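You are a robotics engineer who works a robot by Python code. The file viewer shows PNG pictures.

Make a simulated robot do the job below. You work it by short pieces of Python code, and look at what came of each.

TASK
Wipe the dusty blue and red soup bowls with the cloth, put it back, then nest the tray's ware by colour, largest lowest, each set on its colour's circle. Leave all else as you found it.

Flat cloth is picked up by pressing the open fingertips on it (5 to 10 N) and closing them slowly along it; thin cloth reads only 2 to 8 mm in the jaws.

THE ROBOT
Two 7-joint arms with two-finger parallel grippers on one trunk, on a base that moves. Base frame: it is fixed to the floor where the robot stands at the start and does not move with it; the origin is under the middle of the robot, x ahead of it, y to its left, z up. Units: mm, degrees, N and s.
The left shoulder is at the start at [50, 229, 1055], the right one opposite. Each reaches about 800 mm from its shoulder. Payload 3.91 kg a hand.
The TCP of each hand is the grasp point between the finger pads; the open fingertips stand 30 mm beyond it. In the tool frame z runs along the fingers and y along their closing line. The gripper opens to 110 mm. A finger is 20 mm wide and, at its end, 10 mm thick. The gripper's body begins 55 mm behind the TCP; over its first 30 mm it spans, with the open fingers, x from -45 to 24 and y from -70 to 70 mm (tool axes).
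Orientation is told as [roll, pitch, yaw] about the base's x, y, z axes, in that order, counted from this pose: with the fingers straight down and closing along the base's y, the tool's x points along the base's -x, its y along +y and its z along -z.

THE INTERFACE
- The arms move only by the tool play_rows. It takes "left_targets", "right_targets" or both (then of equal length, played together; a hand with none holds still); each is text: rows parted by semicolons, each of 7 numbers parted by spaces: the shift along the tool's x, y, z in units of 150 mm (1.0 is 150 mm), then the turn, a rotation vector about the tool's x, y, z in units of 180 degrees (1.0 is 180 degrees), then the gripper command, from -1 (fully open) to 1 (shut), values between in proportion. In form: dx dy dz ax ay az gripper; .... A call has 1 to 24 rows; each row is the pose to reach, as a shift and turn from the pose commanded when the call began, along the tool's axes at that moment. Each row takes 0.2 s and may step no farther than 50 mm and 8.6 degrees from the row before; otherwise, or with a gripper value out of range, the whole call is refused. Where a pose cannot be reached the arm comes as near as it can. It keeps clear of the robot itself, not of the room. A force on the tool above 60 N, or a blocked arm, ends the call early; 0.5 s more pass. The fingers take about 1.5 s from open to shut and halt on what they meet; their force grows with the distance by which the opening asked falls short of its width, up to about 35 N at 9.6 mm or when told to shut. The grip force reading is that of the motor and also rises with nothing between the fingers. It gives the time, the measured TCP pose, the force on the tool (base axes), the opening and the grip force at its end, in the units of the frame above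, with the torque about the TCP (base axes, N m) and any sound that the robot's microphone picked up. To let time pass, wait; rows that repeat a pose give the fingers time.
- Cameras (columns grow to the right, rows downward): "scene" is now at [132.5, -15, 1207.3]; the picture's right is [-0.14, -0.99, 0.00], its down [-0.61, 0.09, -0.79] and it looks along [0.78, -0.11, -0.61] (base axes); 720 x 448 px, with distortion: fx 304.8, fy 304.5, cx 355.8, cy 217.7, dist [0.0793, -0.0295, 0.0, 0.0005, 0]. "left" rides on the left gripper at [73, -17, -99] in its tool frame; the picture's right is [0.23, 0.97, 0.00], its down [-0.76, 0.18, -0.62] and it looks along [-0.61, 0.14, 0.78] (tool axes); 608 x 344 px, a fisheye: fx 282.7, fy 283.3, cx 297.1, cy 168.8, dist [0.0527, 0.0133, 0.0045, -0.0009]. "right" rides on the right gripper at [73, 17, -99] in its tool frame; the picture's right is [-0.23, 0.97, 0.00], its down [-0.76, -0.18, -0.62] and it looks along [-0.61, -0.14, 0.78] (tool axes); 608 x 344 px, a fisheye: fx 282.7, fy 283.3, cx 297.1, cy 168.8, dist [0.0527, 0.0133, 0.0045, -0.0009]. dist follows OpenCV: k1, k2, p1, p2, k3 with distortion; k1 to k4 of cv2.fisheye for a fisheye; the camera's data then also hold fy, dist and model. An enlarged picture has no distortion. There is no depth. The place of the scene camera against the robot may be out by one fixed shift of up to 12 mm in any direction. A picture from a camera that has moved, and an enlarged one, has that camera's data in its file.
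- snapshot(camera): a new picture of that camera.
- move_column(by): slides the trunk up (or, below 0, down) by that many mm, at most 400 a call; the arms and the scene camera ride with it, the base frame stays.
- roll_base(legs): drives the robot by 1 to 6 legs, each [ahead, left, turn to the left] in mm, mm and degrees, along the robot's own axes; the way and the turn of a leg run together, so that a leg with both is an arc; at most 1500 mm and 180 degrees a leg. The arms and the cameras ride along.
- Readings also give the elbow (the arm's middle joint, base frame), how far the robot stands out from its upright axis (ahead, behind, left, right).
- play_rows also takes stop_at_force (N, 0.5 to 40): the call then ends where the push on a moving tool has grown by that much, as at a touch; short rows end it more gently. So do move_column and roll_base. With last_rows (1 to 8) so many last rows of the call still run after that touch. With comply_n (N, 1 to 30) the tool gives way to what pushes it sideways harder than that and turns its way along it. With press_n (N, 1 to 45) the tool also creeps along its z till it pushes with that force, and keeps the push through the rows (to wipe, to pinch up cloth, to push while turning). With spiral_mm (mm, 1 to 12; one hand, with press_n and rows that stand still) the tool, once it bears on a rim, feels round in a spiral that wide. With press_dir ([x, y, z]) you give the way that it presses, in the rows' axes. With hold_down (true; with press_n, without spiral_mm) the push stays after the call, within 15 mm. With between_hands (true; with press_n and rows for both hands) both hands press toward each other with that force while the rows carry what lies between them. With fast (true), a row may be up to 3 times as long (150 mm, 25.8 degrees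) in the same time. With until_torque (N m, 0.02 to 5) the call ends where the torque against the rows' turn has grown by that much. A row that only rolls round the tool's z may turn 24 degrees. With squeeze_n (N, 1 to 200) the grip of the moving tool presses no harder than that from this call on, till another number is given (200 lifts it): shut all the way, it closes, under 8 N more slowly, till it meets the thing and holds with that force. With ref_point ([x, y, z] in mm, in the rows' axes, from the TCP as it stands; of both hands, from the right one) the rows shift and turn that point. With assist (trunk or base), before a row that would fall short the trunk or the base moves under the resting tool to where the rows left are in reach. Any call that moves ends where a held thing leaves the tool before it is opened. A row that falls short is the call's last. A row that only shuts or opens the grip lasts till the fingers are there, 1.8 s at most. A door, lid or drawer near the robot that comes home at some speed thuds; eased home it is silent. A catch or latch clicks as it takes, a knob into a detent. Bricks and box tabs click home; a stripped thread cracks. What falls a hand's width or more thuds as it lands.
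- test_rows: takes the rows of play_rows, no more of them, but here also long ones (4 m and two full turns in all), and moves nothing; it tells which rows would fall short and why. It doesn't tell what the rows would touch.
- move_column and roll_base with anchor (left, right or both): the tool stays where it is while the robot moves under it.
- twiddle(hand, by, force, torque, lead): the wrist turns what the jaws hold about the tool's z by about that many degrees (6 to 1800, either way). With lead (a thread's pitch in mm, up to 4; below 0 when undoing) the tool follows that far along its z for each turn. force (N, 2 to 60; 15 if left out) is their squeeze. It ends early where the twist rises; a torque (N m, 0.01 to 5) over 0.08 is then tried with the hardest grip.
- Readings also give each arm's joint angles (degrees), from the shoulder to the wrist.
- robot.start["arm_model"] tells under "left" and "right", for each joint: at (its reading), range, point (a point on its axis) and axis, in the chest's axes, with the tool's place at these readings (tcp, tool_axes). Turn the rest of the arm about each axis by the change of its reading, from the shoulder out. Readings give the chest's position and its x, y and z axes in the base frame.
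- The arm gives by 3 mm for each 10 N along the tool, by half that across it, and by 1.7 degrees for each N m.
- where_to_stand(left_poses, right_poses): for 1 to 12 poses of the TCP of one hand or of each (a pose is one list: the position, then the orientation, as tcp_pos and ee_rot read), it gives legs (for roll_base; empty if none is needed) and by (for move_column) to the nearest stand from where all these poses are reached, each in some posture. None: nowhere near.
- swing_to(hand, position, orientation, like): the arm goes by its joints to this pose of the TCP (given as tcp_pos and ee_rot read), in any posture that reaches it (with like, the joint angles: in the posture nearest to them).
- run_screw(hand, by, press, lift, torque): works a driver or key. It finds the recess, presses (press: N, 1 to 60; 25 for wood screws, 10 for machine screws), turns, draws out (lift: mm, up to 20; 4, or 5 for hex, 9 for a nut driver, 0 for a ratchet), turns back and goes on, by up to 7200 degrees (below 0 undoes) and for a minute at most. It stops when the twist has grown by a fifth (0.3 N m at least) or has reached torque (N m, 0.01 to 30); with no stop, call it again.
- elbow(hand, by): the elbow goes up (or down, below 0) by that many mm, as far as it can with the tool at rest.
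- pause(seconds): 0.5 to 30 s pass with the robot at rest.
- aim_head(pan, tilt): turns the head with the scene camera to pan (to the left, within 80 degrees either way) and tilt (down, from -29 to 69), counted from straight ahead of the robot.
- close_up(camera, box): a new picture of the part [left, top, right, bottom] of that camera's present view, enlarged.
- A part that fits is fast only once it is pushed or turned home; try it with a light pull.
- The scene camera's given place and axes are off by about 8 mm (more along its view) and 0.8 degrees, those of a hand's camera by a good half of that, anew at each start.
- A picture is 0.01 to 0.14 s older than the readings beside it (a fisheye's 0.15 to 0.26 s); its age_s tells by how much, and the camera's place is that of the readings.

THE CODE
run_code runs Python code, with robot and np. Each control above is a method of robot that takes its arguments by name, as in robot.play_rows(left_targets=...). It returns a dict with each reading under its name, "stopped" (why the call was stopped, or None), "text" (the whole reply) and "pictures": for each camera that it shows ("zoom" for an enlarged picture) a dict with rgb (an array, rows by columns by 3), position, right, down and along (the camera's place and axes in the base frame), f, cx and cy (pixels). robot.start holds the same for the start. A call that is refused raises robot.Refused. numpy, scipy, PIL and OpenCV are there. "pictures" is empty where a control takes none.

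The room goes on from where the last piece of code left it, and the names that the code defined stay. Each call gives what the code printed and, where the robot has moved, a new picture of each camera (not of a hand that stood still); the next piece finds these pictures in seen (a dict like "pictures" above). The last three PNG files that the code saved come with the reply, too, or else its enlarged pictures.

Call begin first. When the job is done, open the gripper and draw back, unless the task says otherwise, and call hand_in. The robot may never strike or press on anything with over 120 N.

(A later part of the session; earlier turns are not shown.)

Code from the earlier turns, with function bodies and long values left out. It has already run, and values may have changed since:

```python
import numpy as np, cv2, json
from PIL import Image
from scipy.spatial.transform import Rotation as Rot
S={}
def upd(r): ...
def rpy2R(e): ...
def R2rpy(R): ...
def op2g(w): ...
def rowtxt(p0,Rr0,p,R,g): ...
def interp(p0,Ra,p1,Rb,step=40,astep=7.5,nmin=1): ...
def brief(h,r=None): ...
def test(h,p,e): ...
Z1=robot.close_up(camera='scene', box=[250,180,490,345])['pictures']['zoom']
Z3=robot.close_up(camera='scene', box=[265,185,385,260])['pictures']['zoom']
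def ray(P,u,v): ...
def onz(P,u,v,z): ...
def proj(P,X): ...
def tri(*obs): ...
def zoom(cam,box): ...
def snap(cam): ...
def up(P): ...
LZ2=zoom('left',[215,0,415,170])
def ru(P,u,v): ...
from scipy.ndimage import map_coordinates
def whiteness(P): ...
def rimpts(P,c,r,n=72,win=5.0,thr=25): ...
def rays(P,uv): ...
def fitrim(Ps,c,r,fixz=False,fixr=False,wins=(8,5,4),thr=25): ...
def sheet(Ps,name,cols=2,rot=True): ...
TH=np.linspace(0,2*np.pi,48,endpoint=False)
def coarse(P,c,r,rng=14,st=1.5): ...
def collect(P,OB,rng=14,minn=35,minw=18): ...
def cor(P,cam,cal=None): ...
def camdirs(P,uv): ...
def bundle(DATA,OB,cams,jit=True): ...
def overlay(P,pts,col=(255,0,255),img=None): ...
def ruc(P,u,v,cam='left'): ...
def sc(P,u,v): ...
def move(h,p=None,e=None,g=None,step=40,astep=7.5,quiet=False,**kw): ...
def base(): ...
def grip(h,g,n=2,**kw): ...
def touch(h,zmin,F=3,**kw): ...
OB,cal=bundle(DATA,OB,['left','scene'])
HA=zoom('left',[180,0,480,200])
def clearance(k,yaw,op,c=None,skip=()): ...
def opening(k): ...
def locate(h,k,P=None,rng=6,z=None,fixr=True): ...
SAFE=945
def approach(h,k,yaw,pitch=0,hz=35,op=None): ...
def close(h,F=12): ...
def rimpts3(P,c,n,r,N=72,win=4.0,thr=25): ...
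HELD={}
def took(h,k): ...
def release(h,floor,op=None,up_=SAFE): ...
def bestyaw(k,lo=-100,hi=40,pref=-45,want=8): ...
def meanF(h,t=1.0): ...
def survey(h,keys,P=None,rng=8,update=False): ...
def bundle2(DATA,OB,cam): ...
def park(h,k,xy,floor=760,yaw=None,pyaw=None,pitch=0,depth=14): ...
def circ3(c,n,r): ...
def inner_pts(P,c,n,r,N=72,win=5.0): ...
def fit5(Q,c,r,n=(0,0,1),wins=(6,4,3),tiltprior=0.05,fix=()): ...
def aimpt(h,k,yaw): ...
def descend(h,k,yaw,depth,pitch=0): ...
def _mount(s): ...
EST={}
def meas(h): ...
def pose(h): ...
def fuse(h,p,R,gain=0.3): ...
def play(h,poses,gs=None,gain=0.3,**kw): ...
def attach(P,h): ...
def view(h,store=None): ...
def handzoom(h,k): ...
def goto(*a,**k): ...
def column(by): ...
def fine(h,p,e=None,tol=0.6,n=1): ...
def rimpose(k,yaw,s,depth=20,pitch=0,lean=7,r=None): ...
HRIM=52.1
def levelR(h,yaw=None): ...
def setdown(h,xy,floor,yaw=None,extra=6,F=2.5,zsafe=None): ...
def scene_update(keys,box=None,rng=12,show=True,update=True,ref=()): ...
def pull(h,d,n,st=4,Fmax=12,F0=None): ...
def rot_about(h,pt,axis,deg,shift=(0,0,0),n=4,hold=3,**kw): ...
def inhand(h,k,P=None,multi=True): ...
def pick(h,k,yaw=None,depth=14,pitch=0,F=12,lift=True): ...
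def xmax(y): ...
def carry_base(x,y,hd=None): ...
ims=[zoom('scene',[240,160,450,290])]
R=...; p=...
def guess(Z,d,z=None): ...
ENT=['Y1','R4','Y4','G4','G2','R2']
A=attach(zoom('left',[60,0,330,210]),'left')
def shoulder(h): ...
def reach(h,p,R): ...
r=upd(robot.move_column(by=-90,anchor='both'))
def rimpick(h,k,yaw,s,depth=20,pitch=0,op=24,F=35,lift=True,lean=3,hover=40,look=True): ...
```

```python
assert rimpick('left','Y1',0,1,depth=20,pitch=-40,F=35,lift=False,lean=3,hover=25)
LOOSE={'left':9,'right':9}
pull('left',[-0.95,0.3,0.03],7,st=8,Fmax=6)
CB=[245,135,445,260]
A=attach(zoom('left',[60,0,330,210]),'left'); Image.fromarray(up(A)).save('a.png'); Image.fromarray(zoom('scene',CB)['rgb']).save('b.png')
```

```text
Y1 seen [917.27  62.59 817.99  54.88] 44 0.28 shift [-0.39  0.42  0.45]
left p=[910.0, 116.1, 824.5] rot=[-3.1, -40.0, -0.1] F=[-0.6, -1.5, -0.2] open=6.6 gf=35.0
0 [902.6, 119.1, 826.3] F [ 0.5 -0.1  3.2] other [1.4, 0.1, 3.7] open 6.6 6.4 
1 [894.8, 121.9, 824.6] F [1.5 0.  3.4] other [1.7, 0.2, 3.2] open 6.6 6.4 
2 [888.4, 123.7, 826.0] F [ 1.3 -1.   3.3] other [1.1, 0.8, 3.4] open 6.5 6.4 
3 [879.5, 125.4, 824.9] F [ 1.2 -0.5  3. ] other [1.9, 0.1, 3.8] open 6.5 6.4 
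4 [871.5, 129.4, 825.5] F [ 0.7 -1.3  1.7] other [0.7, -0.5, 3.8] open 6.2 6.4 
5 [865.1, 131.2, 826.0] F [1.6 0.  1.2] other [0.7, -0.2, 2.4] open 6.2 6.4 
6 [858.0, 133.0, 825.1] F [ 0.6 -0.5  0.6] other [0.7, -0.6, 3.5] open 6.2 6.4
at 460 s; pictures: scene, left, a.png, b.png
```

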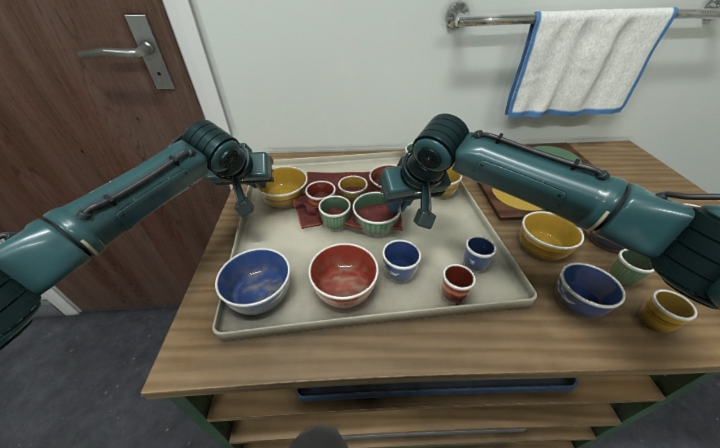

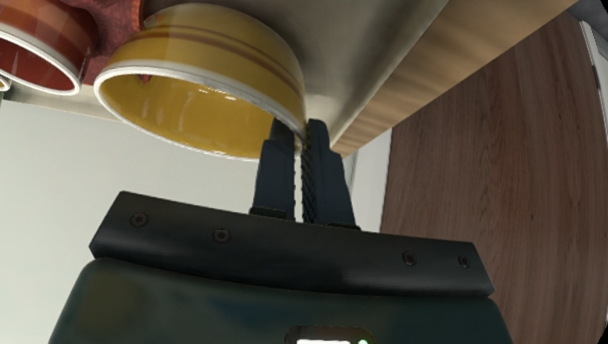

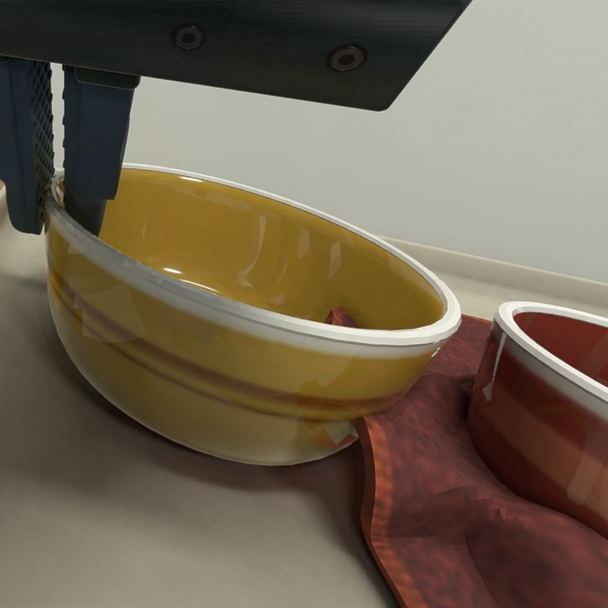

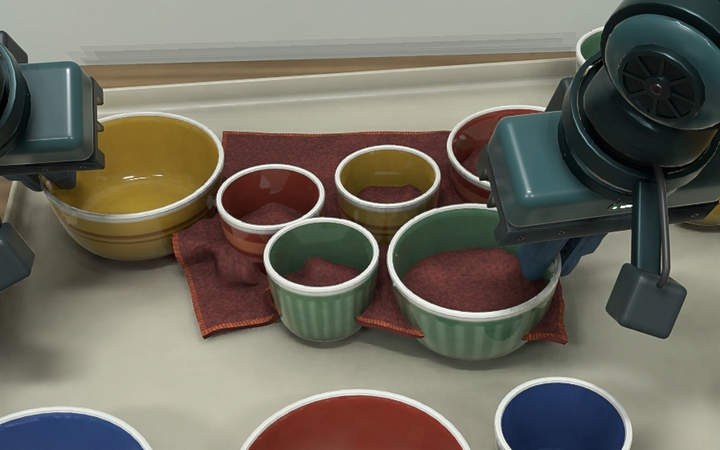

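```python
def tension(h,d,T,maxd=25,st=3,quiet=False):
    d=np.array(d,float); d/=np.linalg.norm(d); tot=0
    while tot<maxd:
        F=-np.array(S[h+'_force'])@d
        if F>=T: break
        p,R=pose(h); s=min(max(1.5,(T-F)*1.0),st+2); r=play(h,interp(p,R,p+d*s,R,step=2.5)+[(p+d*s,R)]*3,gain=0); tot+=s
        if r['stopped']: print(r['stopped']); break
    if not quiet: print('moved %.0f'%tot,S[h+'_tcp_pos'],'F',S[h+'_force'])
    return tot
d=np.array([0.35,0.93,0]); ax=[0.93,-0.35,0]
pt=np.array([875,28,787.]); pt+=d*tension('left',d,5,maxd=20)
ims=[zoom('left',[60,0,330,210])]
for i in range(3):
    r=rot_about('left',pt,ax,8,shift=(0,0,1)); pt[2]+=1
    s=tension('left',d,6,maxd=10); pt+=d*s
    ims.append(zoom('left',[60,0,330,210]))
    if r['stopped'] or -np.array(S['left_force'])@d<2: break
sheet(ims,'a.png'); Image.fromarray(zoom('scene',CB)['rgb']).save('b.png')
```

```text
moved 16 [863.5, 147.3, 826.7] F [-1.3, -5.3, -0.9]
[860.1, 143.0, 839.0] [7.0, -42.3, -6.6] F [-0.6, -2.6, -1.9] other [0.0, 1.2, 2.8] open 6.1 6.4 
moved 10 [864.0, 150.7, 839.2] F [-0.7, -5.8, -2.0]
[861.8, 142.5, 851.2] [17.3, -43.5, -14.2] F [-0.8, -4.4, -2.9] other [1.2, 3.6, 3.1] open 6.5 6.4 
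moved 6 [863.7, 146.8, 851.5] F [-1.8, -5.9, -2.9]
[860.4, 141.9, 862.1] [29.2, -43.8, -22.2] F [0.0, -0.8, -2.0] other [-0.4, 1.9, 3.7] open 6.0 6.4 
moved 10 [864.1, 151.5, 862.8] F [0.1, 0.1, -1.9]
at 481 s; pictures: scene, left, a.png, b.png
```

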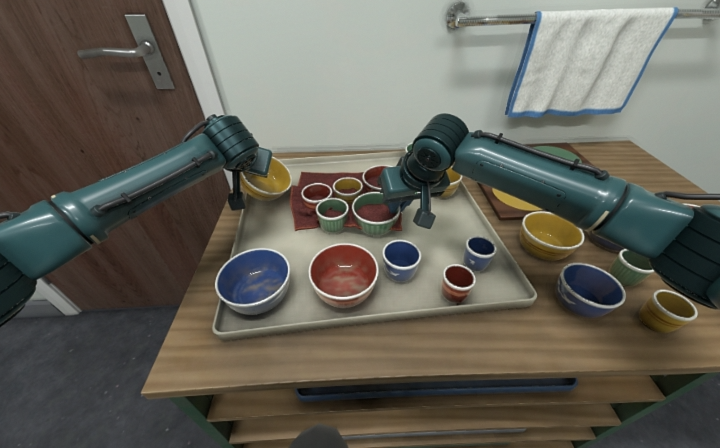

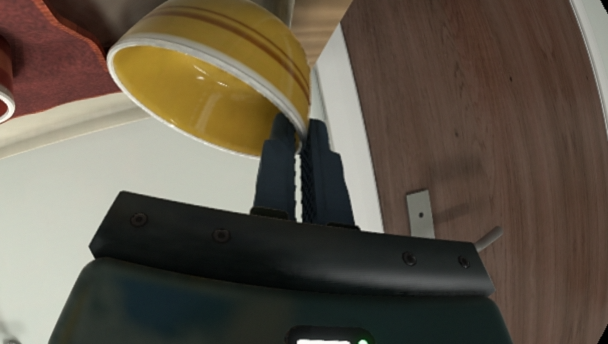

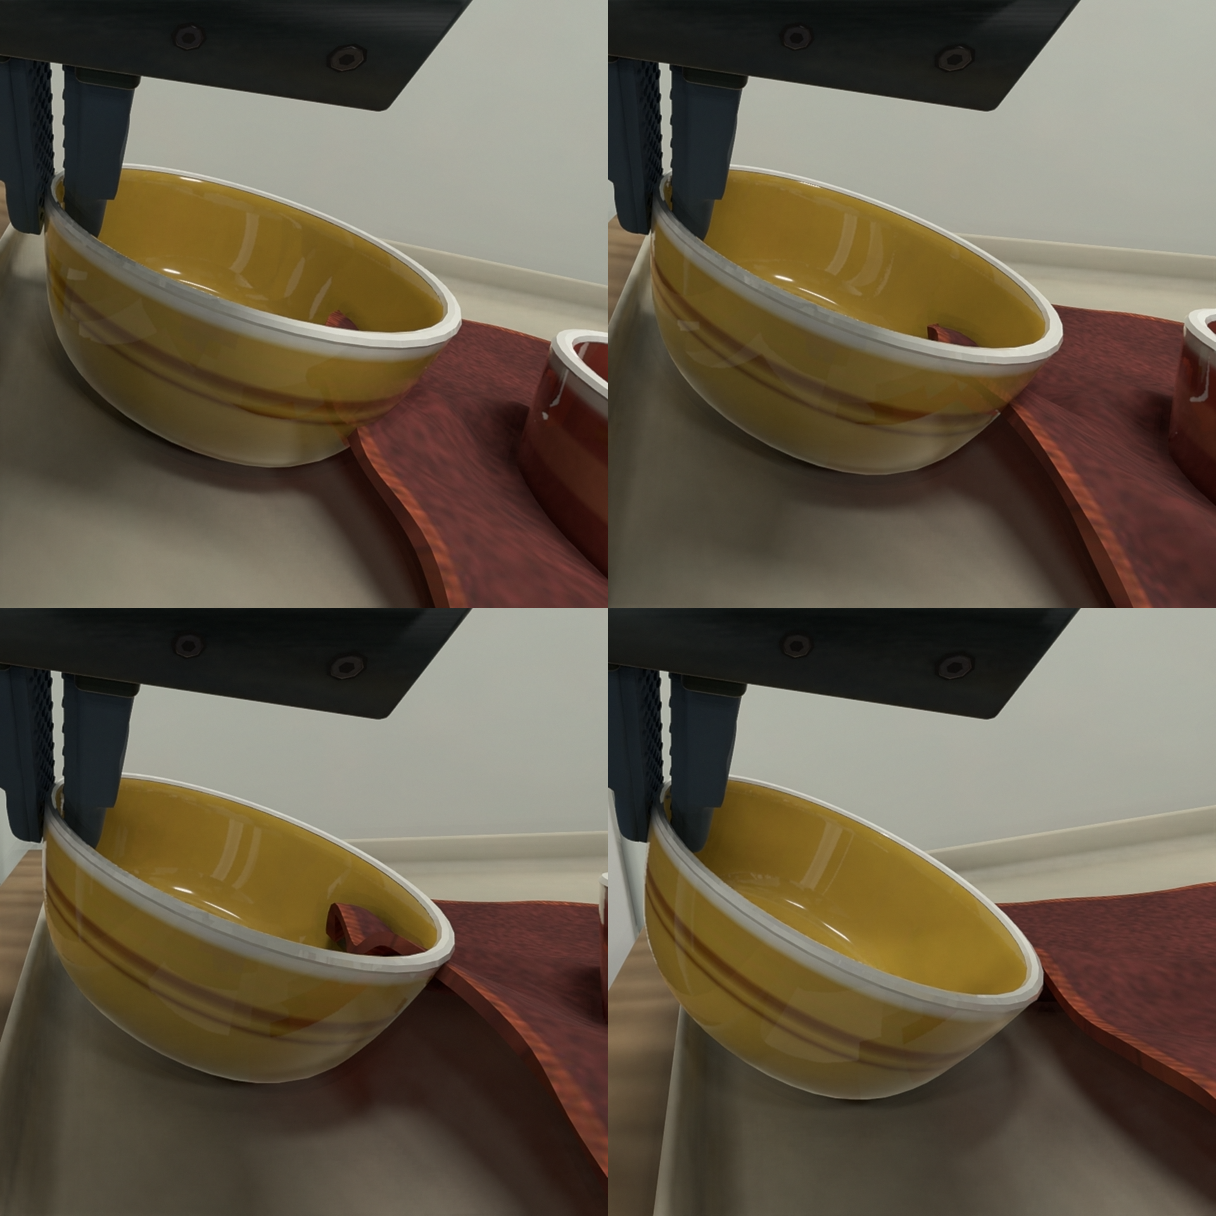

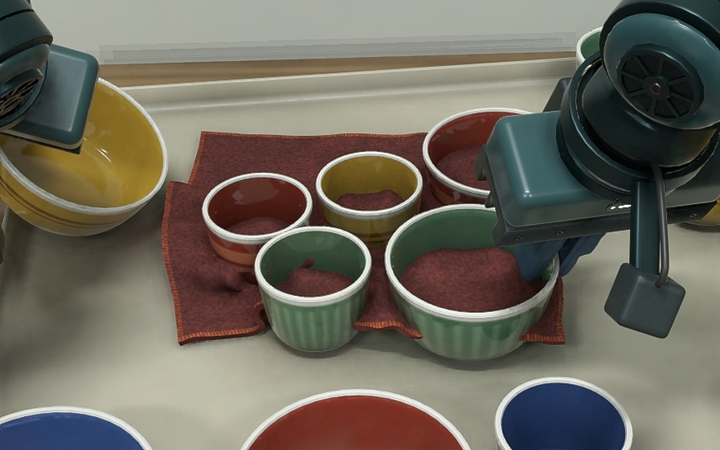

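```python
p,R=pose('left'); move('left',p+[0,0,30],step=15)
r=move('left',[860,160,905],[-3,-40,0],step=20,astep=5); assert r['err']<8
LOOSE={'left':4.5,'right':9}
HELD['left']['R']=pose('left')[1]
inhand('left','Y1')
R1=levelR('left'); t=np.array([920,108,764.4+HRIM])-R1@HELD['left']['cs']; print(R2rpy(R1),t,reach('left',t,R1))
assert reach('left',t,R1)<603
assert setdown('left',(920,108),764.4,zsafe=900)
release('left',764.4,op=24,up_=900)
move('left',[700,200,SAFE],[0,-20,0])
```

```text
left p=[864.9, 151.5, 894.1] rot=[29.1, -43.8, -22.2] F=[0.3, 0.1, -1.6] open=6.0 gf=35.0
left p=[860.9, 161.6, 905.6] rot=[-3.3, -39.8, 0.3] F=[0.5, -0.6, -1.9] open=6.0 gf=34.8
in hand: tool [ 64.78 -69.9  -95.73] expected [ -1.5  -53.63  11.74] tilt x,y [10.71  6.91] N 30 e 0.07
Traceback (most recent call last):
  File "code61", line 6, in <module>
    inhand('left','Y1')
    ~~~~~~^^^^^^^^^^^^^
  File "code54", line 13, in inhand
    assert N>30 and e<0.16,'poor in-hand fit'
           ^^^^^^^^^^^^^^^
AssertionError: poor in-hand fit
at 484 s; pictures: scene, left, 600_zoom.png
```

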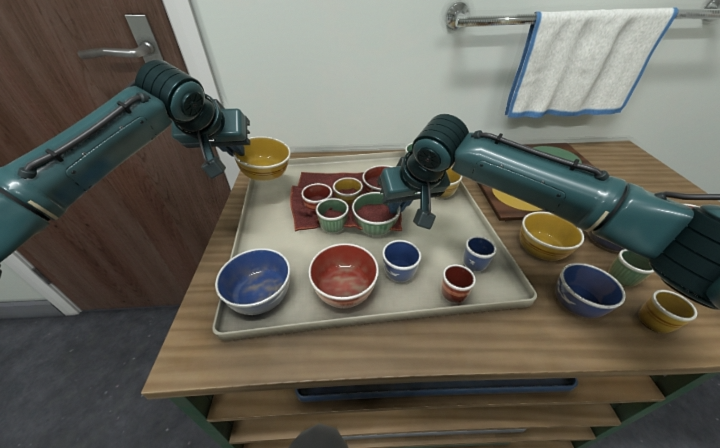

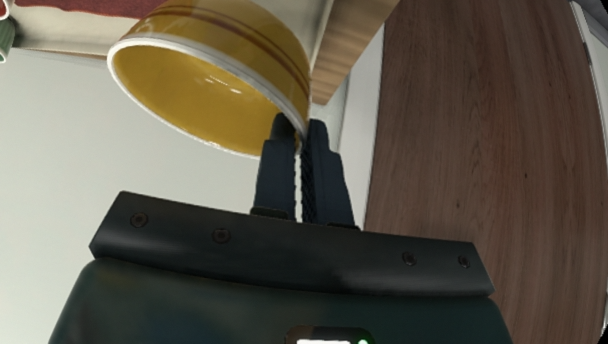

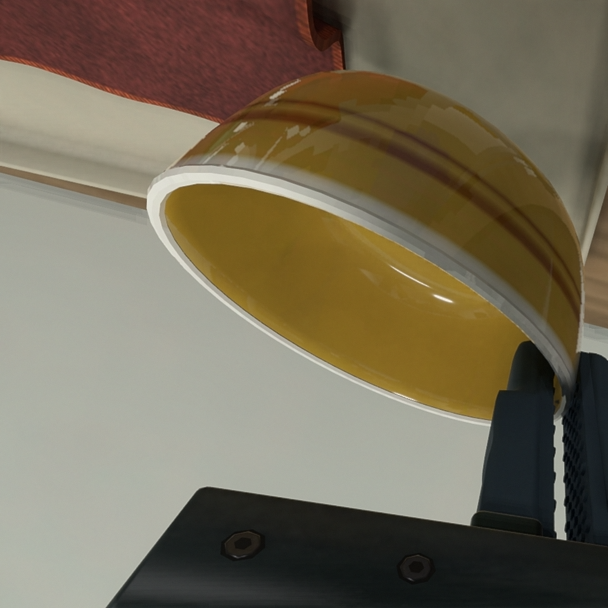

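```python
def tiltsearch(Q,c0,n0,r,piv,rng=24,st=2,dzs=(-3,0,3)):
    W=whiteness(Q); res=[]; n0=np.array(n0); a=np.cross(n0,[0,1,0]); a/=np.linalg.norm(a); b=np.cross(n0,a)
    U=np.outer(np.cos(TH),a)+np.outer(np.sin(TH),b)
    for tx in np.arange(-rng,rng+.1,st):
        for ty in np.arange(-rng,rng+.1,st):
            M=Rot.from_rotvec(np.radians(tx*a+ty*b)).as_matrix()
            for dz in dzs:
                c=piv+M@(c0-piv)+dz*n0; V=U@M.T
                u1=proj(Q,c+r*V); u2=proj(Q,c+(r-8)*V)
                s=np.clip(map_coordinates(W,u1.T[::-1],order=1)-map_coordinates(W,u2.T[::-1],order=1),-20,80).mean()
                res.append((s,c,M@n0))
    res.sort(key=lambda x:-x[0]); return res[:6]
def inhand(h,k,P=None,quiet=False):
    H=HELD[h]; ct,nt=H.get('cs',H['c']),H.get('ns',H['n']); r_=OB[k][3]
    upd(robot.pause(seconds=0.5)); p,R=pose(h)
    P0_=attach(snap(h),h); uv=proj(cor(P0_,h),circ3(p+R@ct,R@nt,r_+12)); m=18
    box=[max(0,uv[:,0].min()-m),max(0,uv[:,1].min()-m),min(608,uv[:,0].max()+m),min(344,uv[:,1].max()+m)]
    P=attach(zoom(h,box),h); Q=cor(P,h); H['Q']=Q
    best=[fit5(Q,p+R@ct,r_,R@nt,wins=(6,4,3),tiltprior=0.01)]
    ok=lambda b: b[2]>35 and b[3]<0.14 and np.linalg.norm(b[0]-p-R@ct)<25
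    if not(ok(best[0]) and best[0][3]<0.08):
        piv=p+R@np.array([0,0,ct[2]])
        for s,c,n in tiltsearch(Q,p+R@ct,R@nt,r_,piv): best.append(fit5(Q,c,r_,n,wins=(5,4,3),tiltprior=0.01))
    best=[b for b in best if ok(b)]; assert best,'poor in-hand fit'
    c,n,N,e=min(best,key=lambda b:b[3]/b[2])
    if not quiet: print('in hand: tool',R.T@(c-p),'expected',H['c'],'tilt x,y',np.degrees(n[:2]),'N',N,'e %.2f'%e)
    H['cs']=R.T@(c-p); H['ns']=R.T@n
    return H['cs'],H['ns'],N,e
inhand('left','Y1'); H=HELD['left']; p,R=pose('left')
Image.fromarray(overlay(H['Q'],circ3(p+R@H['cs'],R@H['ns'],54.4),(0,255,0))).save('a.png')
R1=levelR('left'); t=np.array([920,108,764.4+HRIM])-R1@HELD['left']['cs']; print(R2rpy(R1),t,reach('left',t,R1))
```

```text
in hand: tool [  3.58 -50.42  18.97] expected [ -1.5  -53.63  11.74] tilt x,y [-4.47 -8.34] N 66 e 0.08
[-13.32 -34.98   6.33] [913.13 161.   824.16] 594.6712764353084
at 484 s; pictures: scene, a.png
```

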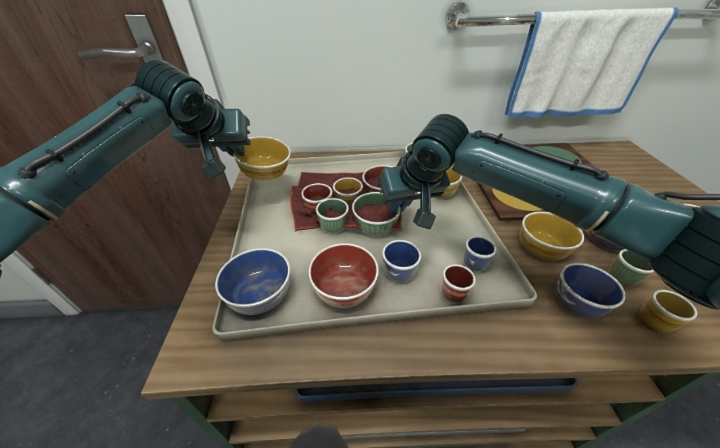

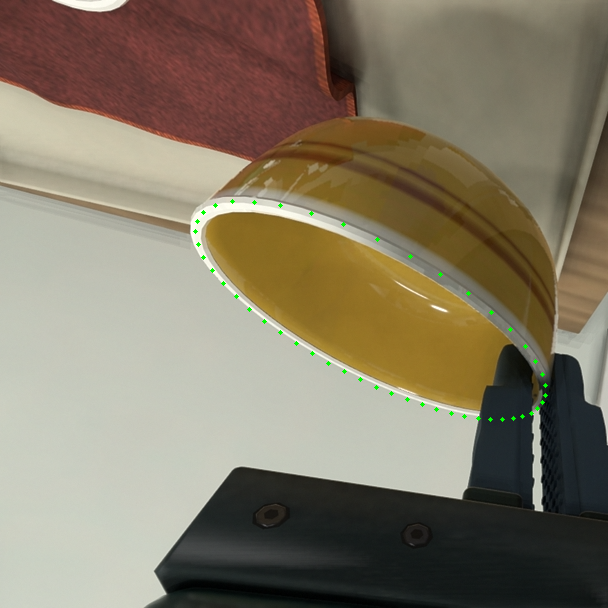

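```python
assert setdown('left',(920,108),764.4,zsafe=900)
release('left',764.4,op=24,up_=900)
move('left',[720,170,SAFE],[0,-10,-30])
ENT=['R4','Y4','G4','G2','R2']
Z=zoom('scene',CB); guess(Z,{'R4':(257,207),'Y4':(369,184),'G4':(313,265),'R2':(485,152)})
Z=scene_update(ENT+['Y1'],rng=8)
move('left',[760,50,930],[0,0,-50]); P=view('left'); A=attach(zoom('left',[130,0,430,220]),'left')
Image.fromarray(up(A)).save('a.png'); Image.fromarray(Z['rgb']).save('b.png')
```

```text
set down: z 826.4 expected 824.2 touch [-0.3, 0.1, 0.4]
Y1 now [920.89 106.73 818.    55.19] 52 0.26
left p=[723.0, 170.7, 943.4] rot=[0.3, -10.1, -30.0] F=[-0.3, 1.3, -1.1] open=23.9 gf=0.0
    R4 [816.52   1.79] shift [ 0.12 -0.14  0.  ] 70 0.13 
    Y4 [834.44 -64.76] shift [ 0.29 -0.41 -0.18] 72 0.05 
    G4 [761.81 -29.95] shift [0.31 0.11 0.03] 71 0.18 
    G2 [ 759.59 -117.64] shift [-2.03  1.4   0.47] 54 0.23 
    R2 [ 863.48 -146.92] shift [ 1.08 -9.1  -0.07] 40 0.08 
    Y1 [919.21 105.3 ] shift [-1.69 -1.42 -0.07] 72 0.06 
left p=[760.2, 53.8, 931.7] rot=[-0.2, 0.3, -50.3] F=[0.4, 0.3, 0.0] open=23.9 gf=0.0
at 495 s; pictures: scene, left, a.png, b.png
```

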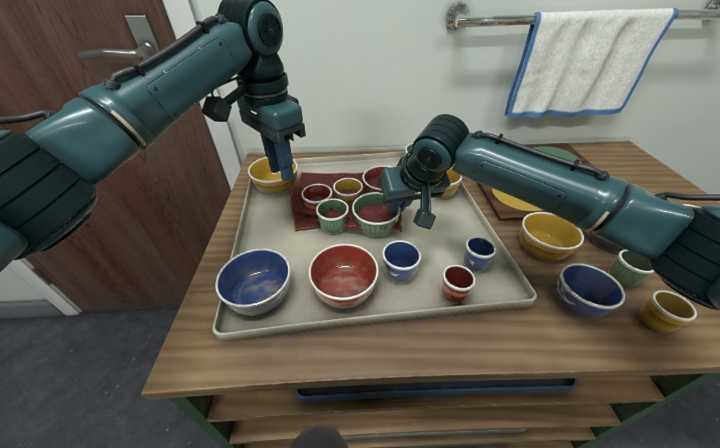

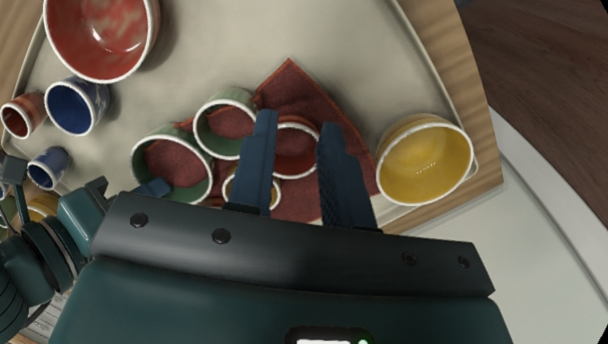

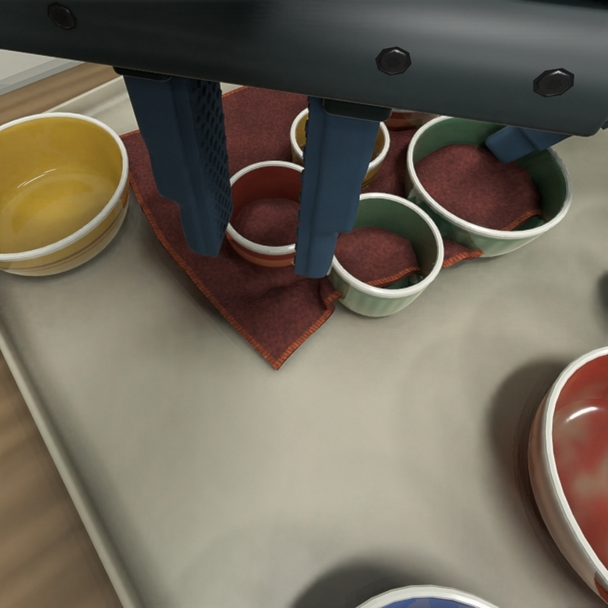

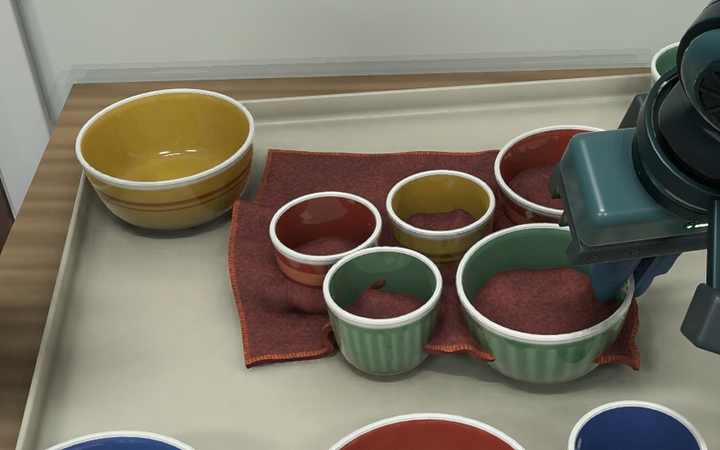

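```python
move('left',[700,150,SAFE],[0,-20,0])
HELD['right']['c']=pose('right')[1].T@(OB['G2'][:3]-pose('right')[0])
release('right',764.4,op=22,up_=900); LOOSE={'left':4.5,'right':4.5}
move('right',[780,-230,SAFE],[0,-10,20]); P=view('right'); survey('right',ENT,P,update=True)
A=attach(zoom('right',[170,0,490,220]),'right'); Image.fromarray(up(A)).save('a.png')
print([round(reach('right',*rimpose('R2',15,-1,20,pit,3))) for pit in (-15,-20,-25,-30)])
```

```text
left p=[699.1, 150.4, 946.3] rot=[0.2, -19.8, -0.2] F=[0.9, 0.1, -1.0] open=23.9 gf=0.1
G2 now [ 760.32 -116.9   818.     46.69] 52 0.16
right p=[779.5, -230.3, 947.9] rot=[0.4, -10.1, 20.1] F=[-0.4, -0.3, 0.3] open=22.3 gf=0.1
    R4 shift [-0.54 -1.97 -0.05] 70 0.28 
    Y4 shift [-0.61 -1.68 -0.37] 72 0.09 
    G4 shift [-0.28 -1.62  0.  ] 71 0.15 
    G2 shift [ 0.13 -0.89 -0.49] 51 0.06 
    R2 shift [-1.01 -1.09 -0.42] 53 0.09 
[614, 598, 583, 569]
at 502 s; pictures: scene, right, left, a.png
```

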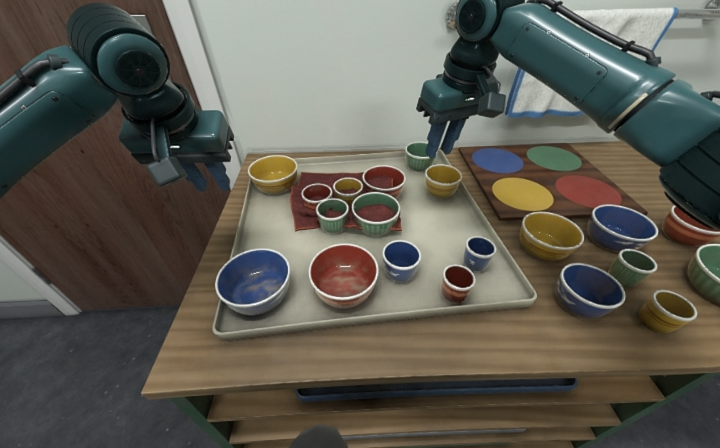

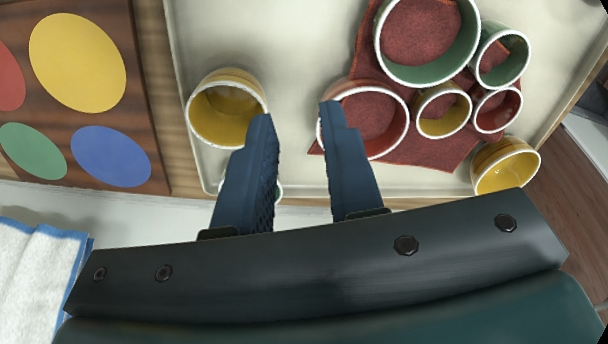

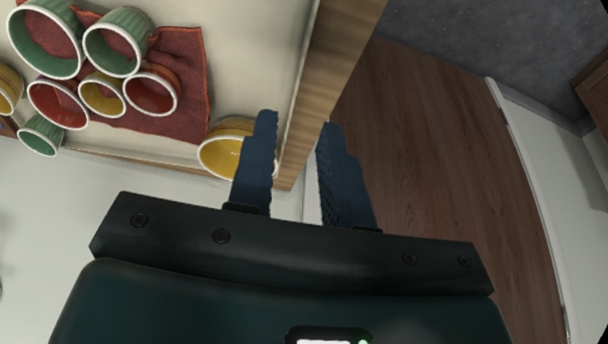

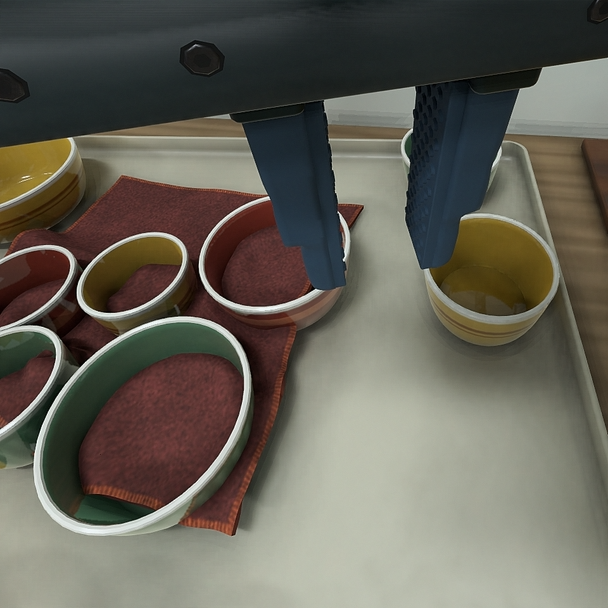

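```python
assert rimpick('right','R2',15,-1,depth=20,pitch=-25,lift=False,hover=25)
assert rimpick('left','R4',8,1,depth=19,pitch=-35,lift=False,hover=25,op=20)
LOOSE={'left':9,'right':9}
d=np.array([0.3,-0.95,0])
tension('left',-d,4,maxd=20); brief('right')
RB=[280,0,560,210]
Image.fromarray(up(zoom('right',RB))).save('a.png'); Image.fromarray(zoom('scene',CB)['rgb']).save('b.png')
```

```text
R2 seen [ 861.81 -148.47  817.89   46.41] 47 0.11 shift [-0.67 -0.46 -0.11]
right p=[870.0, -192.6, 825.1] rot=[3.5, -25.0, 14.7] F=[-0.3, 0.8, 3.1] open=4.5 gf=35.1
R4 seen [819.81   1.56 817.98  31.29] 66 0.21 shift [3.82 1.74 0.78]
left p=[811.3, 30.9, 826.3] rot=[-3.4, -35.1, 8.4] F=[-0.3, -1.0, 2.0] open=6.9 gf=34.8
moved 12 [807.1, 41.3, 827.7] F [0.9, -4.5, 0.7]
right p=[869.4, -193.0, 825.3] rot=[3.6, -24.8, 14.5] F=[0.4, 2.4, 3.2] open=4.4 gf=35.5
at 522 s; pictures: scene, right, left, a.png, b.png
```

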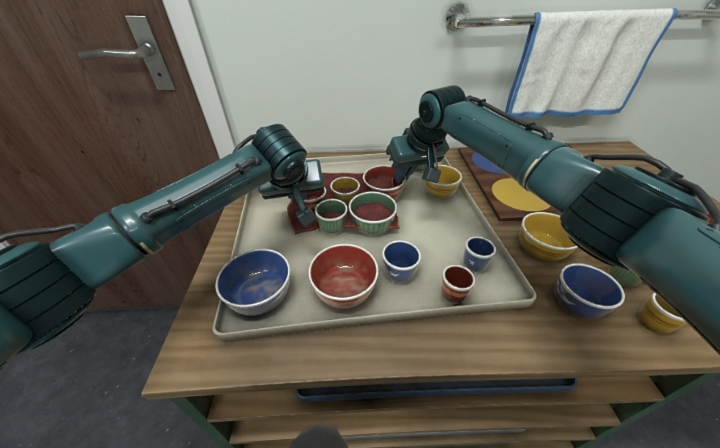

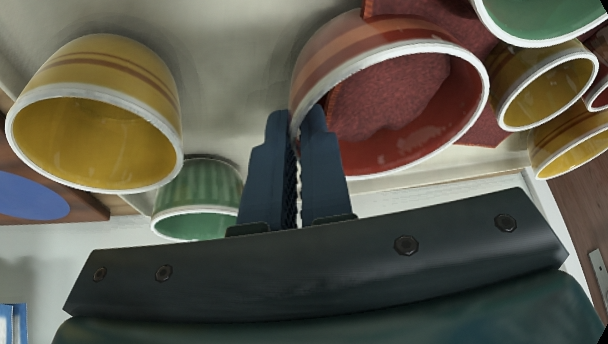

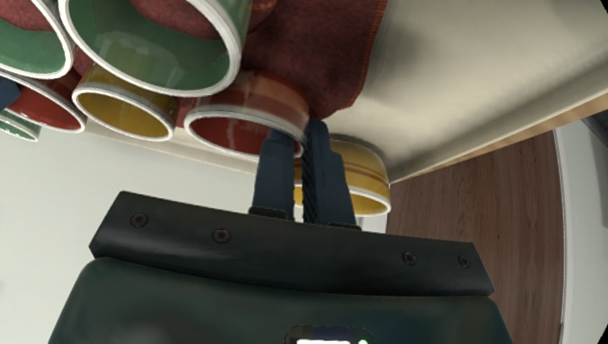

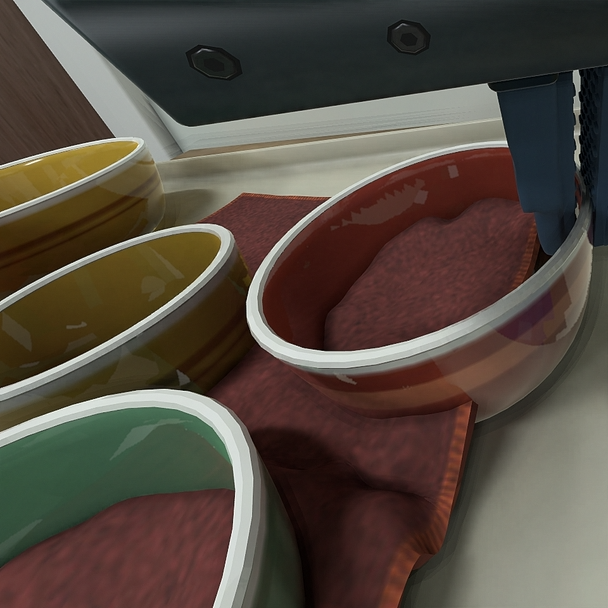

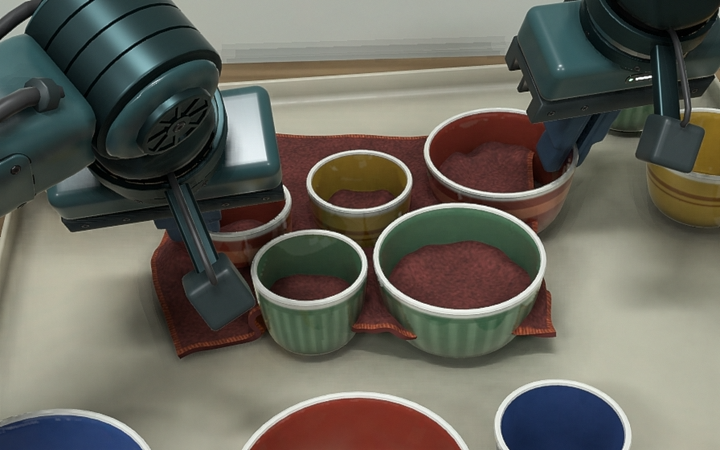

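```python
pt=np.array([848,-106,787.]); ax=[-0.95,-0.3,0]; ims=[]
for i in range(4):
    r=rot_about('right',pt,ax,8,shift=(0,0,1)); pt[2]+=1
    assert not r['stopped']
    s=tension('right',d,6,maxd=10); pt+=d*s
    ims.append(zoom('right',RB))
    if -np.array(S['right_force'])@d<1.5: break
sheet(ims,'a.png'); Image.fromarray(zoom('scene',CB)['rgb']).save('b.png')
```

```text
[866.0, -186.8, 835.5] [-5.1, -25.2, 18.3] F [0.0, 3.8, -1.4] other [0.4, -4.2, 2.4] open 4.5 6.8 
moved 7 [868.0, -192.1, 834.0] F [0.0, 6.7, -1.1]
[866.3, -184.1, 848.5] [-13.9, -24.7, 21.9] F [-0.6, 5.7, -1.6] other [0.5, -5.6, 1.9] open 4.5 6.8 
moved 2 [866.6, -185.6, 847.6] F [-0.3, 7.0, -1.7]
[864.6, -176.8, 858.4] [-22.5, -24.0, 25.4] F [0.0, 5.7, -1.4] other [0.6, -6.5, 1.6] open 4.5 6.8 
moved 2 [864.4, -177.9, 857.7] F [-0.2, 7.3, -1.8]
[862.4, -168.8, 868.4] [-31.0, -22.6, 28.9] F [0.6, 6.2, -2.9] other [-0.1, -7.5, 2.2] open 4.5 6.8 
moved 10 [864.0, -179.8, 867.2] F [-0.6, 5.9, -2.7]
at 540 s; pictures: scene, right, a.png, b.png
```

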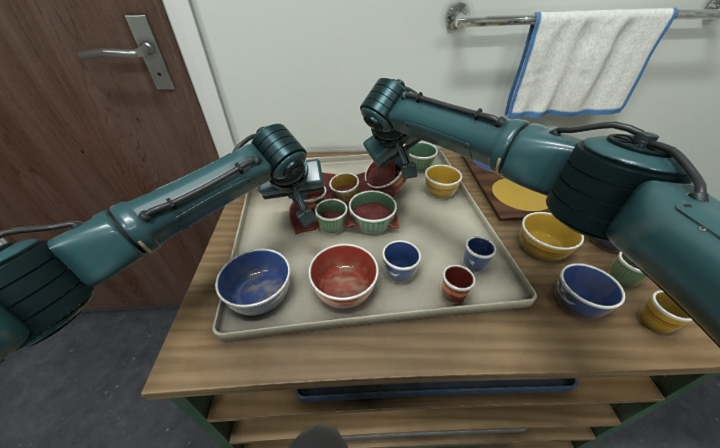

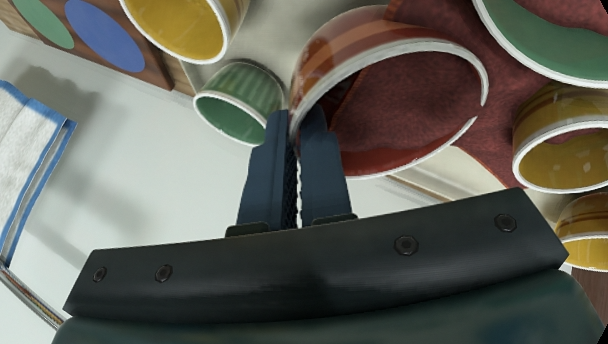

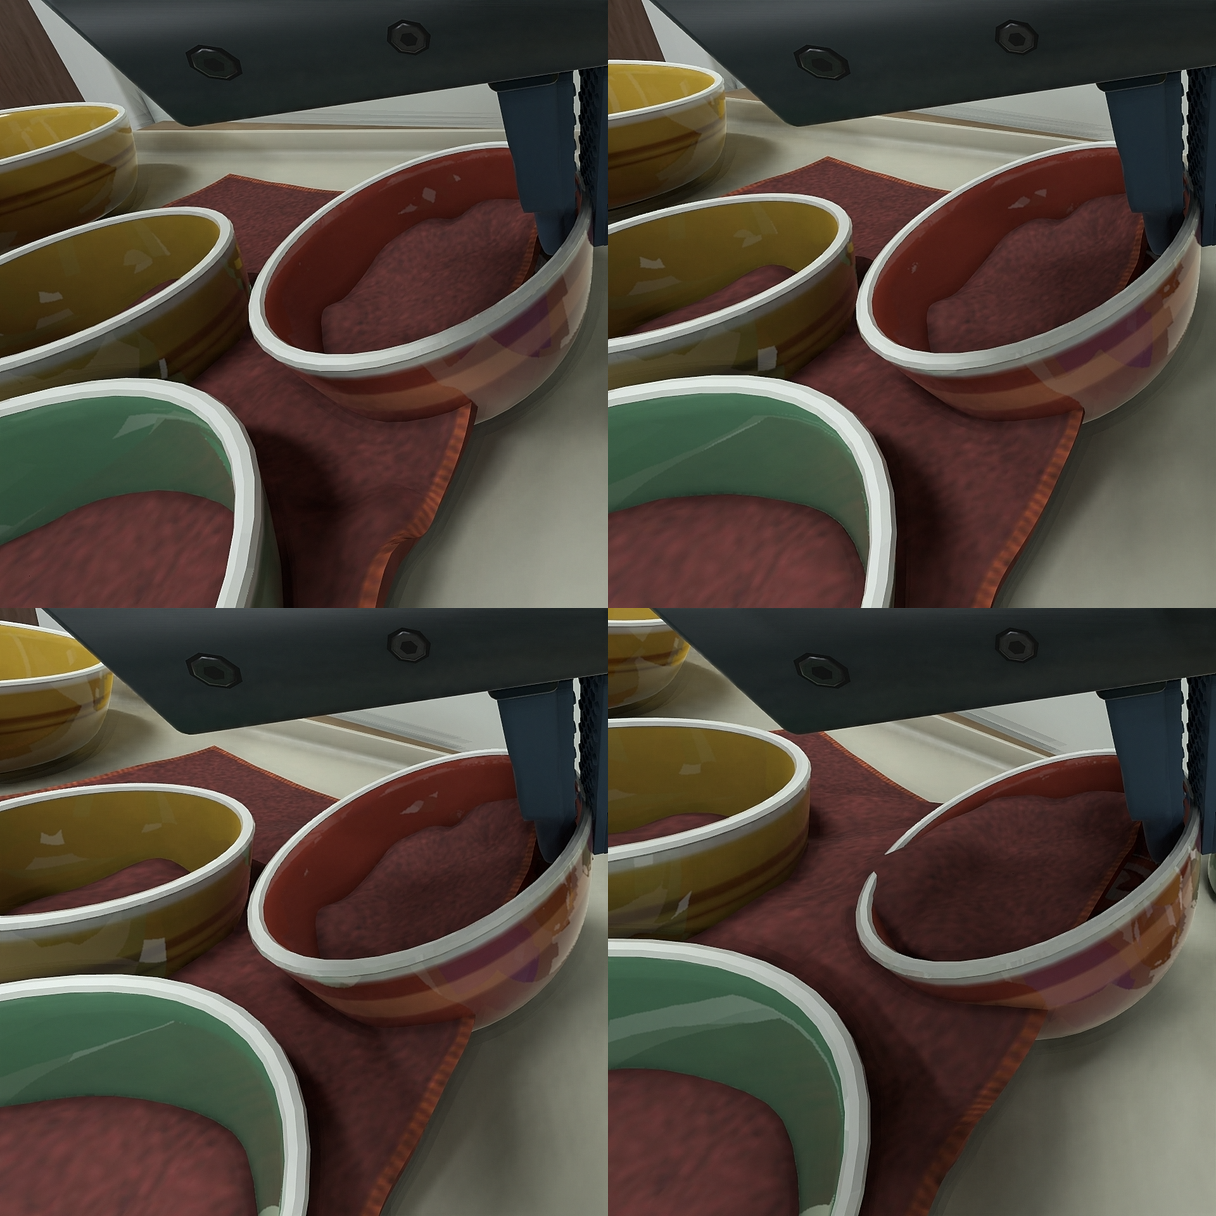

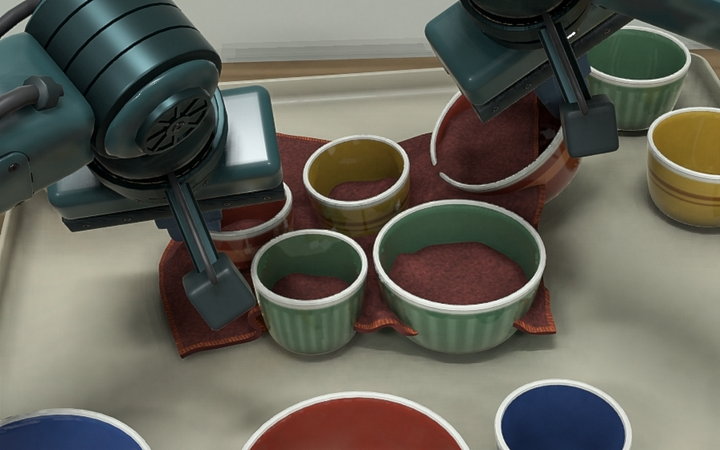

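```python
def held_rim(h):
    H=HELD[h]; p,R=pose(h); return circ3(p+R@H.get('cs',H['c']),R@H.get('ns',H['n']),OB[H['k']][3])
def held_low(h):
    H=HELD[h]; p,R=pose(h); c=p+R@H.get('cs',H['c']); n=R@H.get('ns',H['n']); r=OB[H['k']][3]
    return min(circ3(c-n*dz,n,r+dr)[:,2].min() for dz,dr in ((0,2.3),(30,-2),(44,-9),(53,-17)))
ims=[]
for i in range(2):
    C=held_rim('right'); pt=C[C[:,2].argmin()]; print('near rim',pt,'low',held_low('right'))
    r=rot_about('right',pt,ax,8,shift=(0,0,-min(5,max(0,held_low('right')-770))))
    assert not r['stopped']
    s=tension('right',d,6,maxd=12)
    ims.append(zoom('right',RB))
    if -np.array(S['right_force'])@d<1.5: break
print(S['right_joint angles'])
sheet(ims,'a.png'); Image.fromarray(zoom('scene',CB)['rgb']).save('b.png')
```

```text
near rim [ 847.49 -108.72  816.23] low 780.2909483865196
[863.3, -171.7, 872.1] [-39.5, -20.6, 32.0] F [0.3, 3.3, -2.9] other [0.0, -4.6, 2.1] open 4.4 6.9 
moved 7 [865.2, -177.1, 871.8] F [-0.5, 6.4, -3.7]
near rim [ 851.26 -115.32  811.22] low 781.5422156049132
[859.9, -168.9, 875.3] [-47.9, -18.5, 35.1] F [-0.2, 5.5, -3.5] other [0.9, -5.9, 1.1] open 4.4 6.9 
moved 3 [861.0, -172.4, 873.9] F [-1.0, 6.8, -3.7]
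[82.3, 6.3, -89.9, 51.7, 33.8, -82.6, 25.1]
at 548 s; pictures: scene, right, a.png, b.png
```

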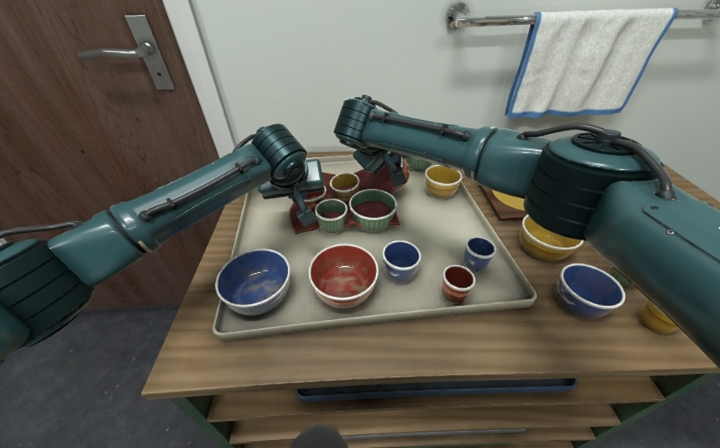

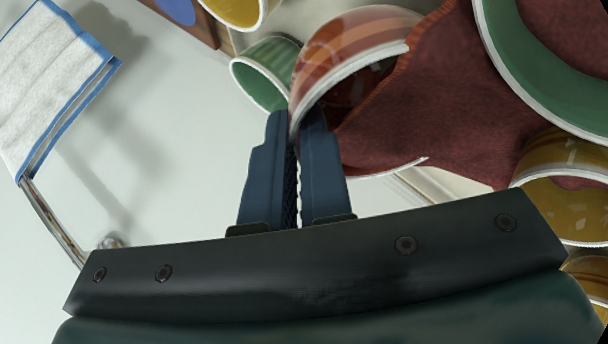

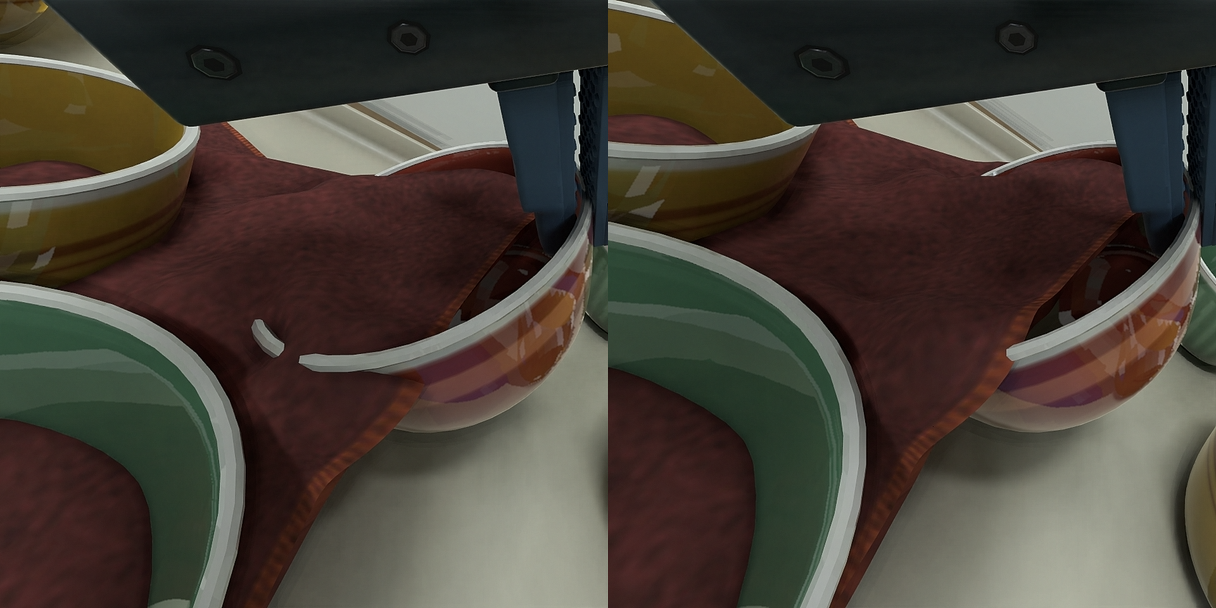

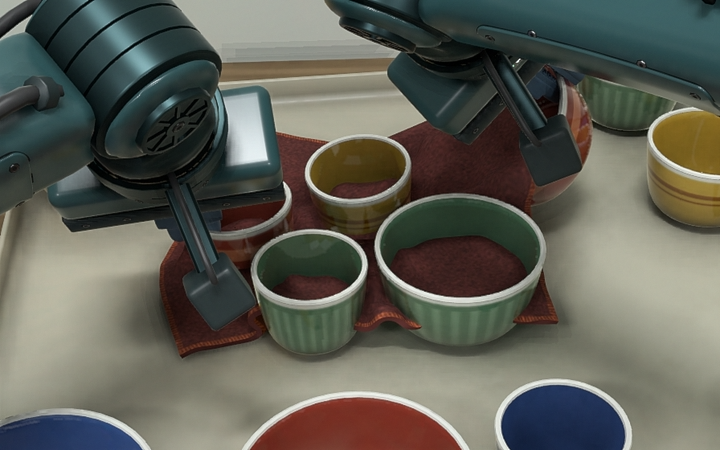

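```python
ims=[]; d=np.array([0.45,-0.89,0]); ax=[-0.8,-0.6,0]
for i in range(2):
    C=held_rim('right'); pt=C[C[:,2].argmin()]; print('near rim',pt,'low',held_low('right'))
    r=rot_about('right',pt,ax,6,shift=(0,0,-min(6,max(0,held_low('right')-771))))
    assert not r['stopped']
    s=tension('right',d,8,maxd=15)
    ims.append(zoom('right',RB))
    if -np.array(S['right_force'])@d<1.5: break
print(S['right_joint angles'])
sheet(ims,'a.png'); Image.fromarray(zoom('scene',CB)['rgb']).save('b.png')
```

```text
near rim [ 854.38 -117.51  806.26] low 783.4102203150921
[857.0, -167.2, 876.3] [-54.5, -18.4, 37.1] F [-0.6, 4.4, -4.3] other [0.2, -5.9, 1.7] open 4.4 6.9 
moved 11 [861.2, -174.5, 874.3] F [-1.3, 8.8, -3.8]
near rim [ 855.74 -128.94  800.1 ] low 781.2966815264384
[858.4, -168.4, 873.3] [-60.6, -18.6, 39.0] F [0.9, 6.3, -3.2] other [-0.5, -5.4, -0.3] open 4.4 7.1 
moved 18 [866.1, -188.5, 874.8] F [0.1, -0.2, -1.5]
[81.5, 6.0, -97.0, 52.2, 24.9, -83.3, 30.1]
at 562 s; pictures: scene, right, a.png, b.png
```

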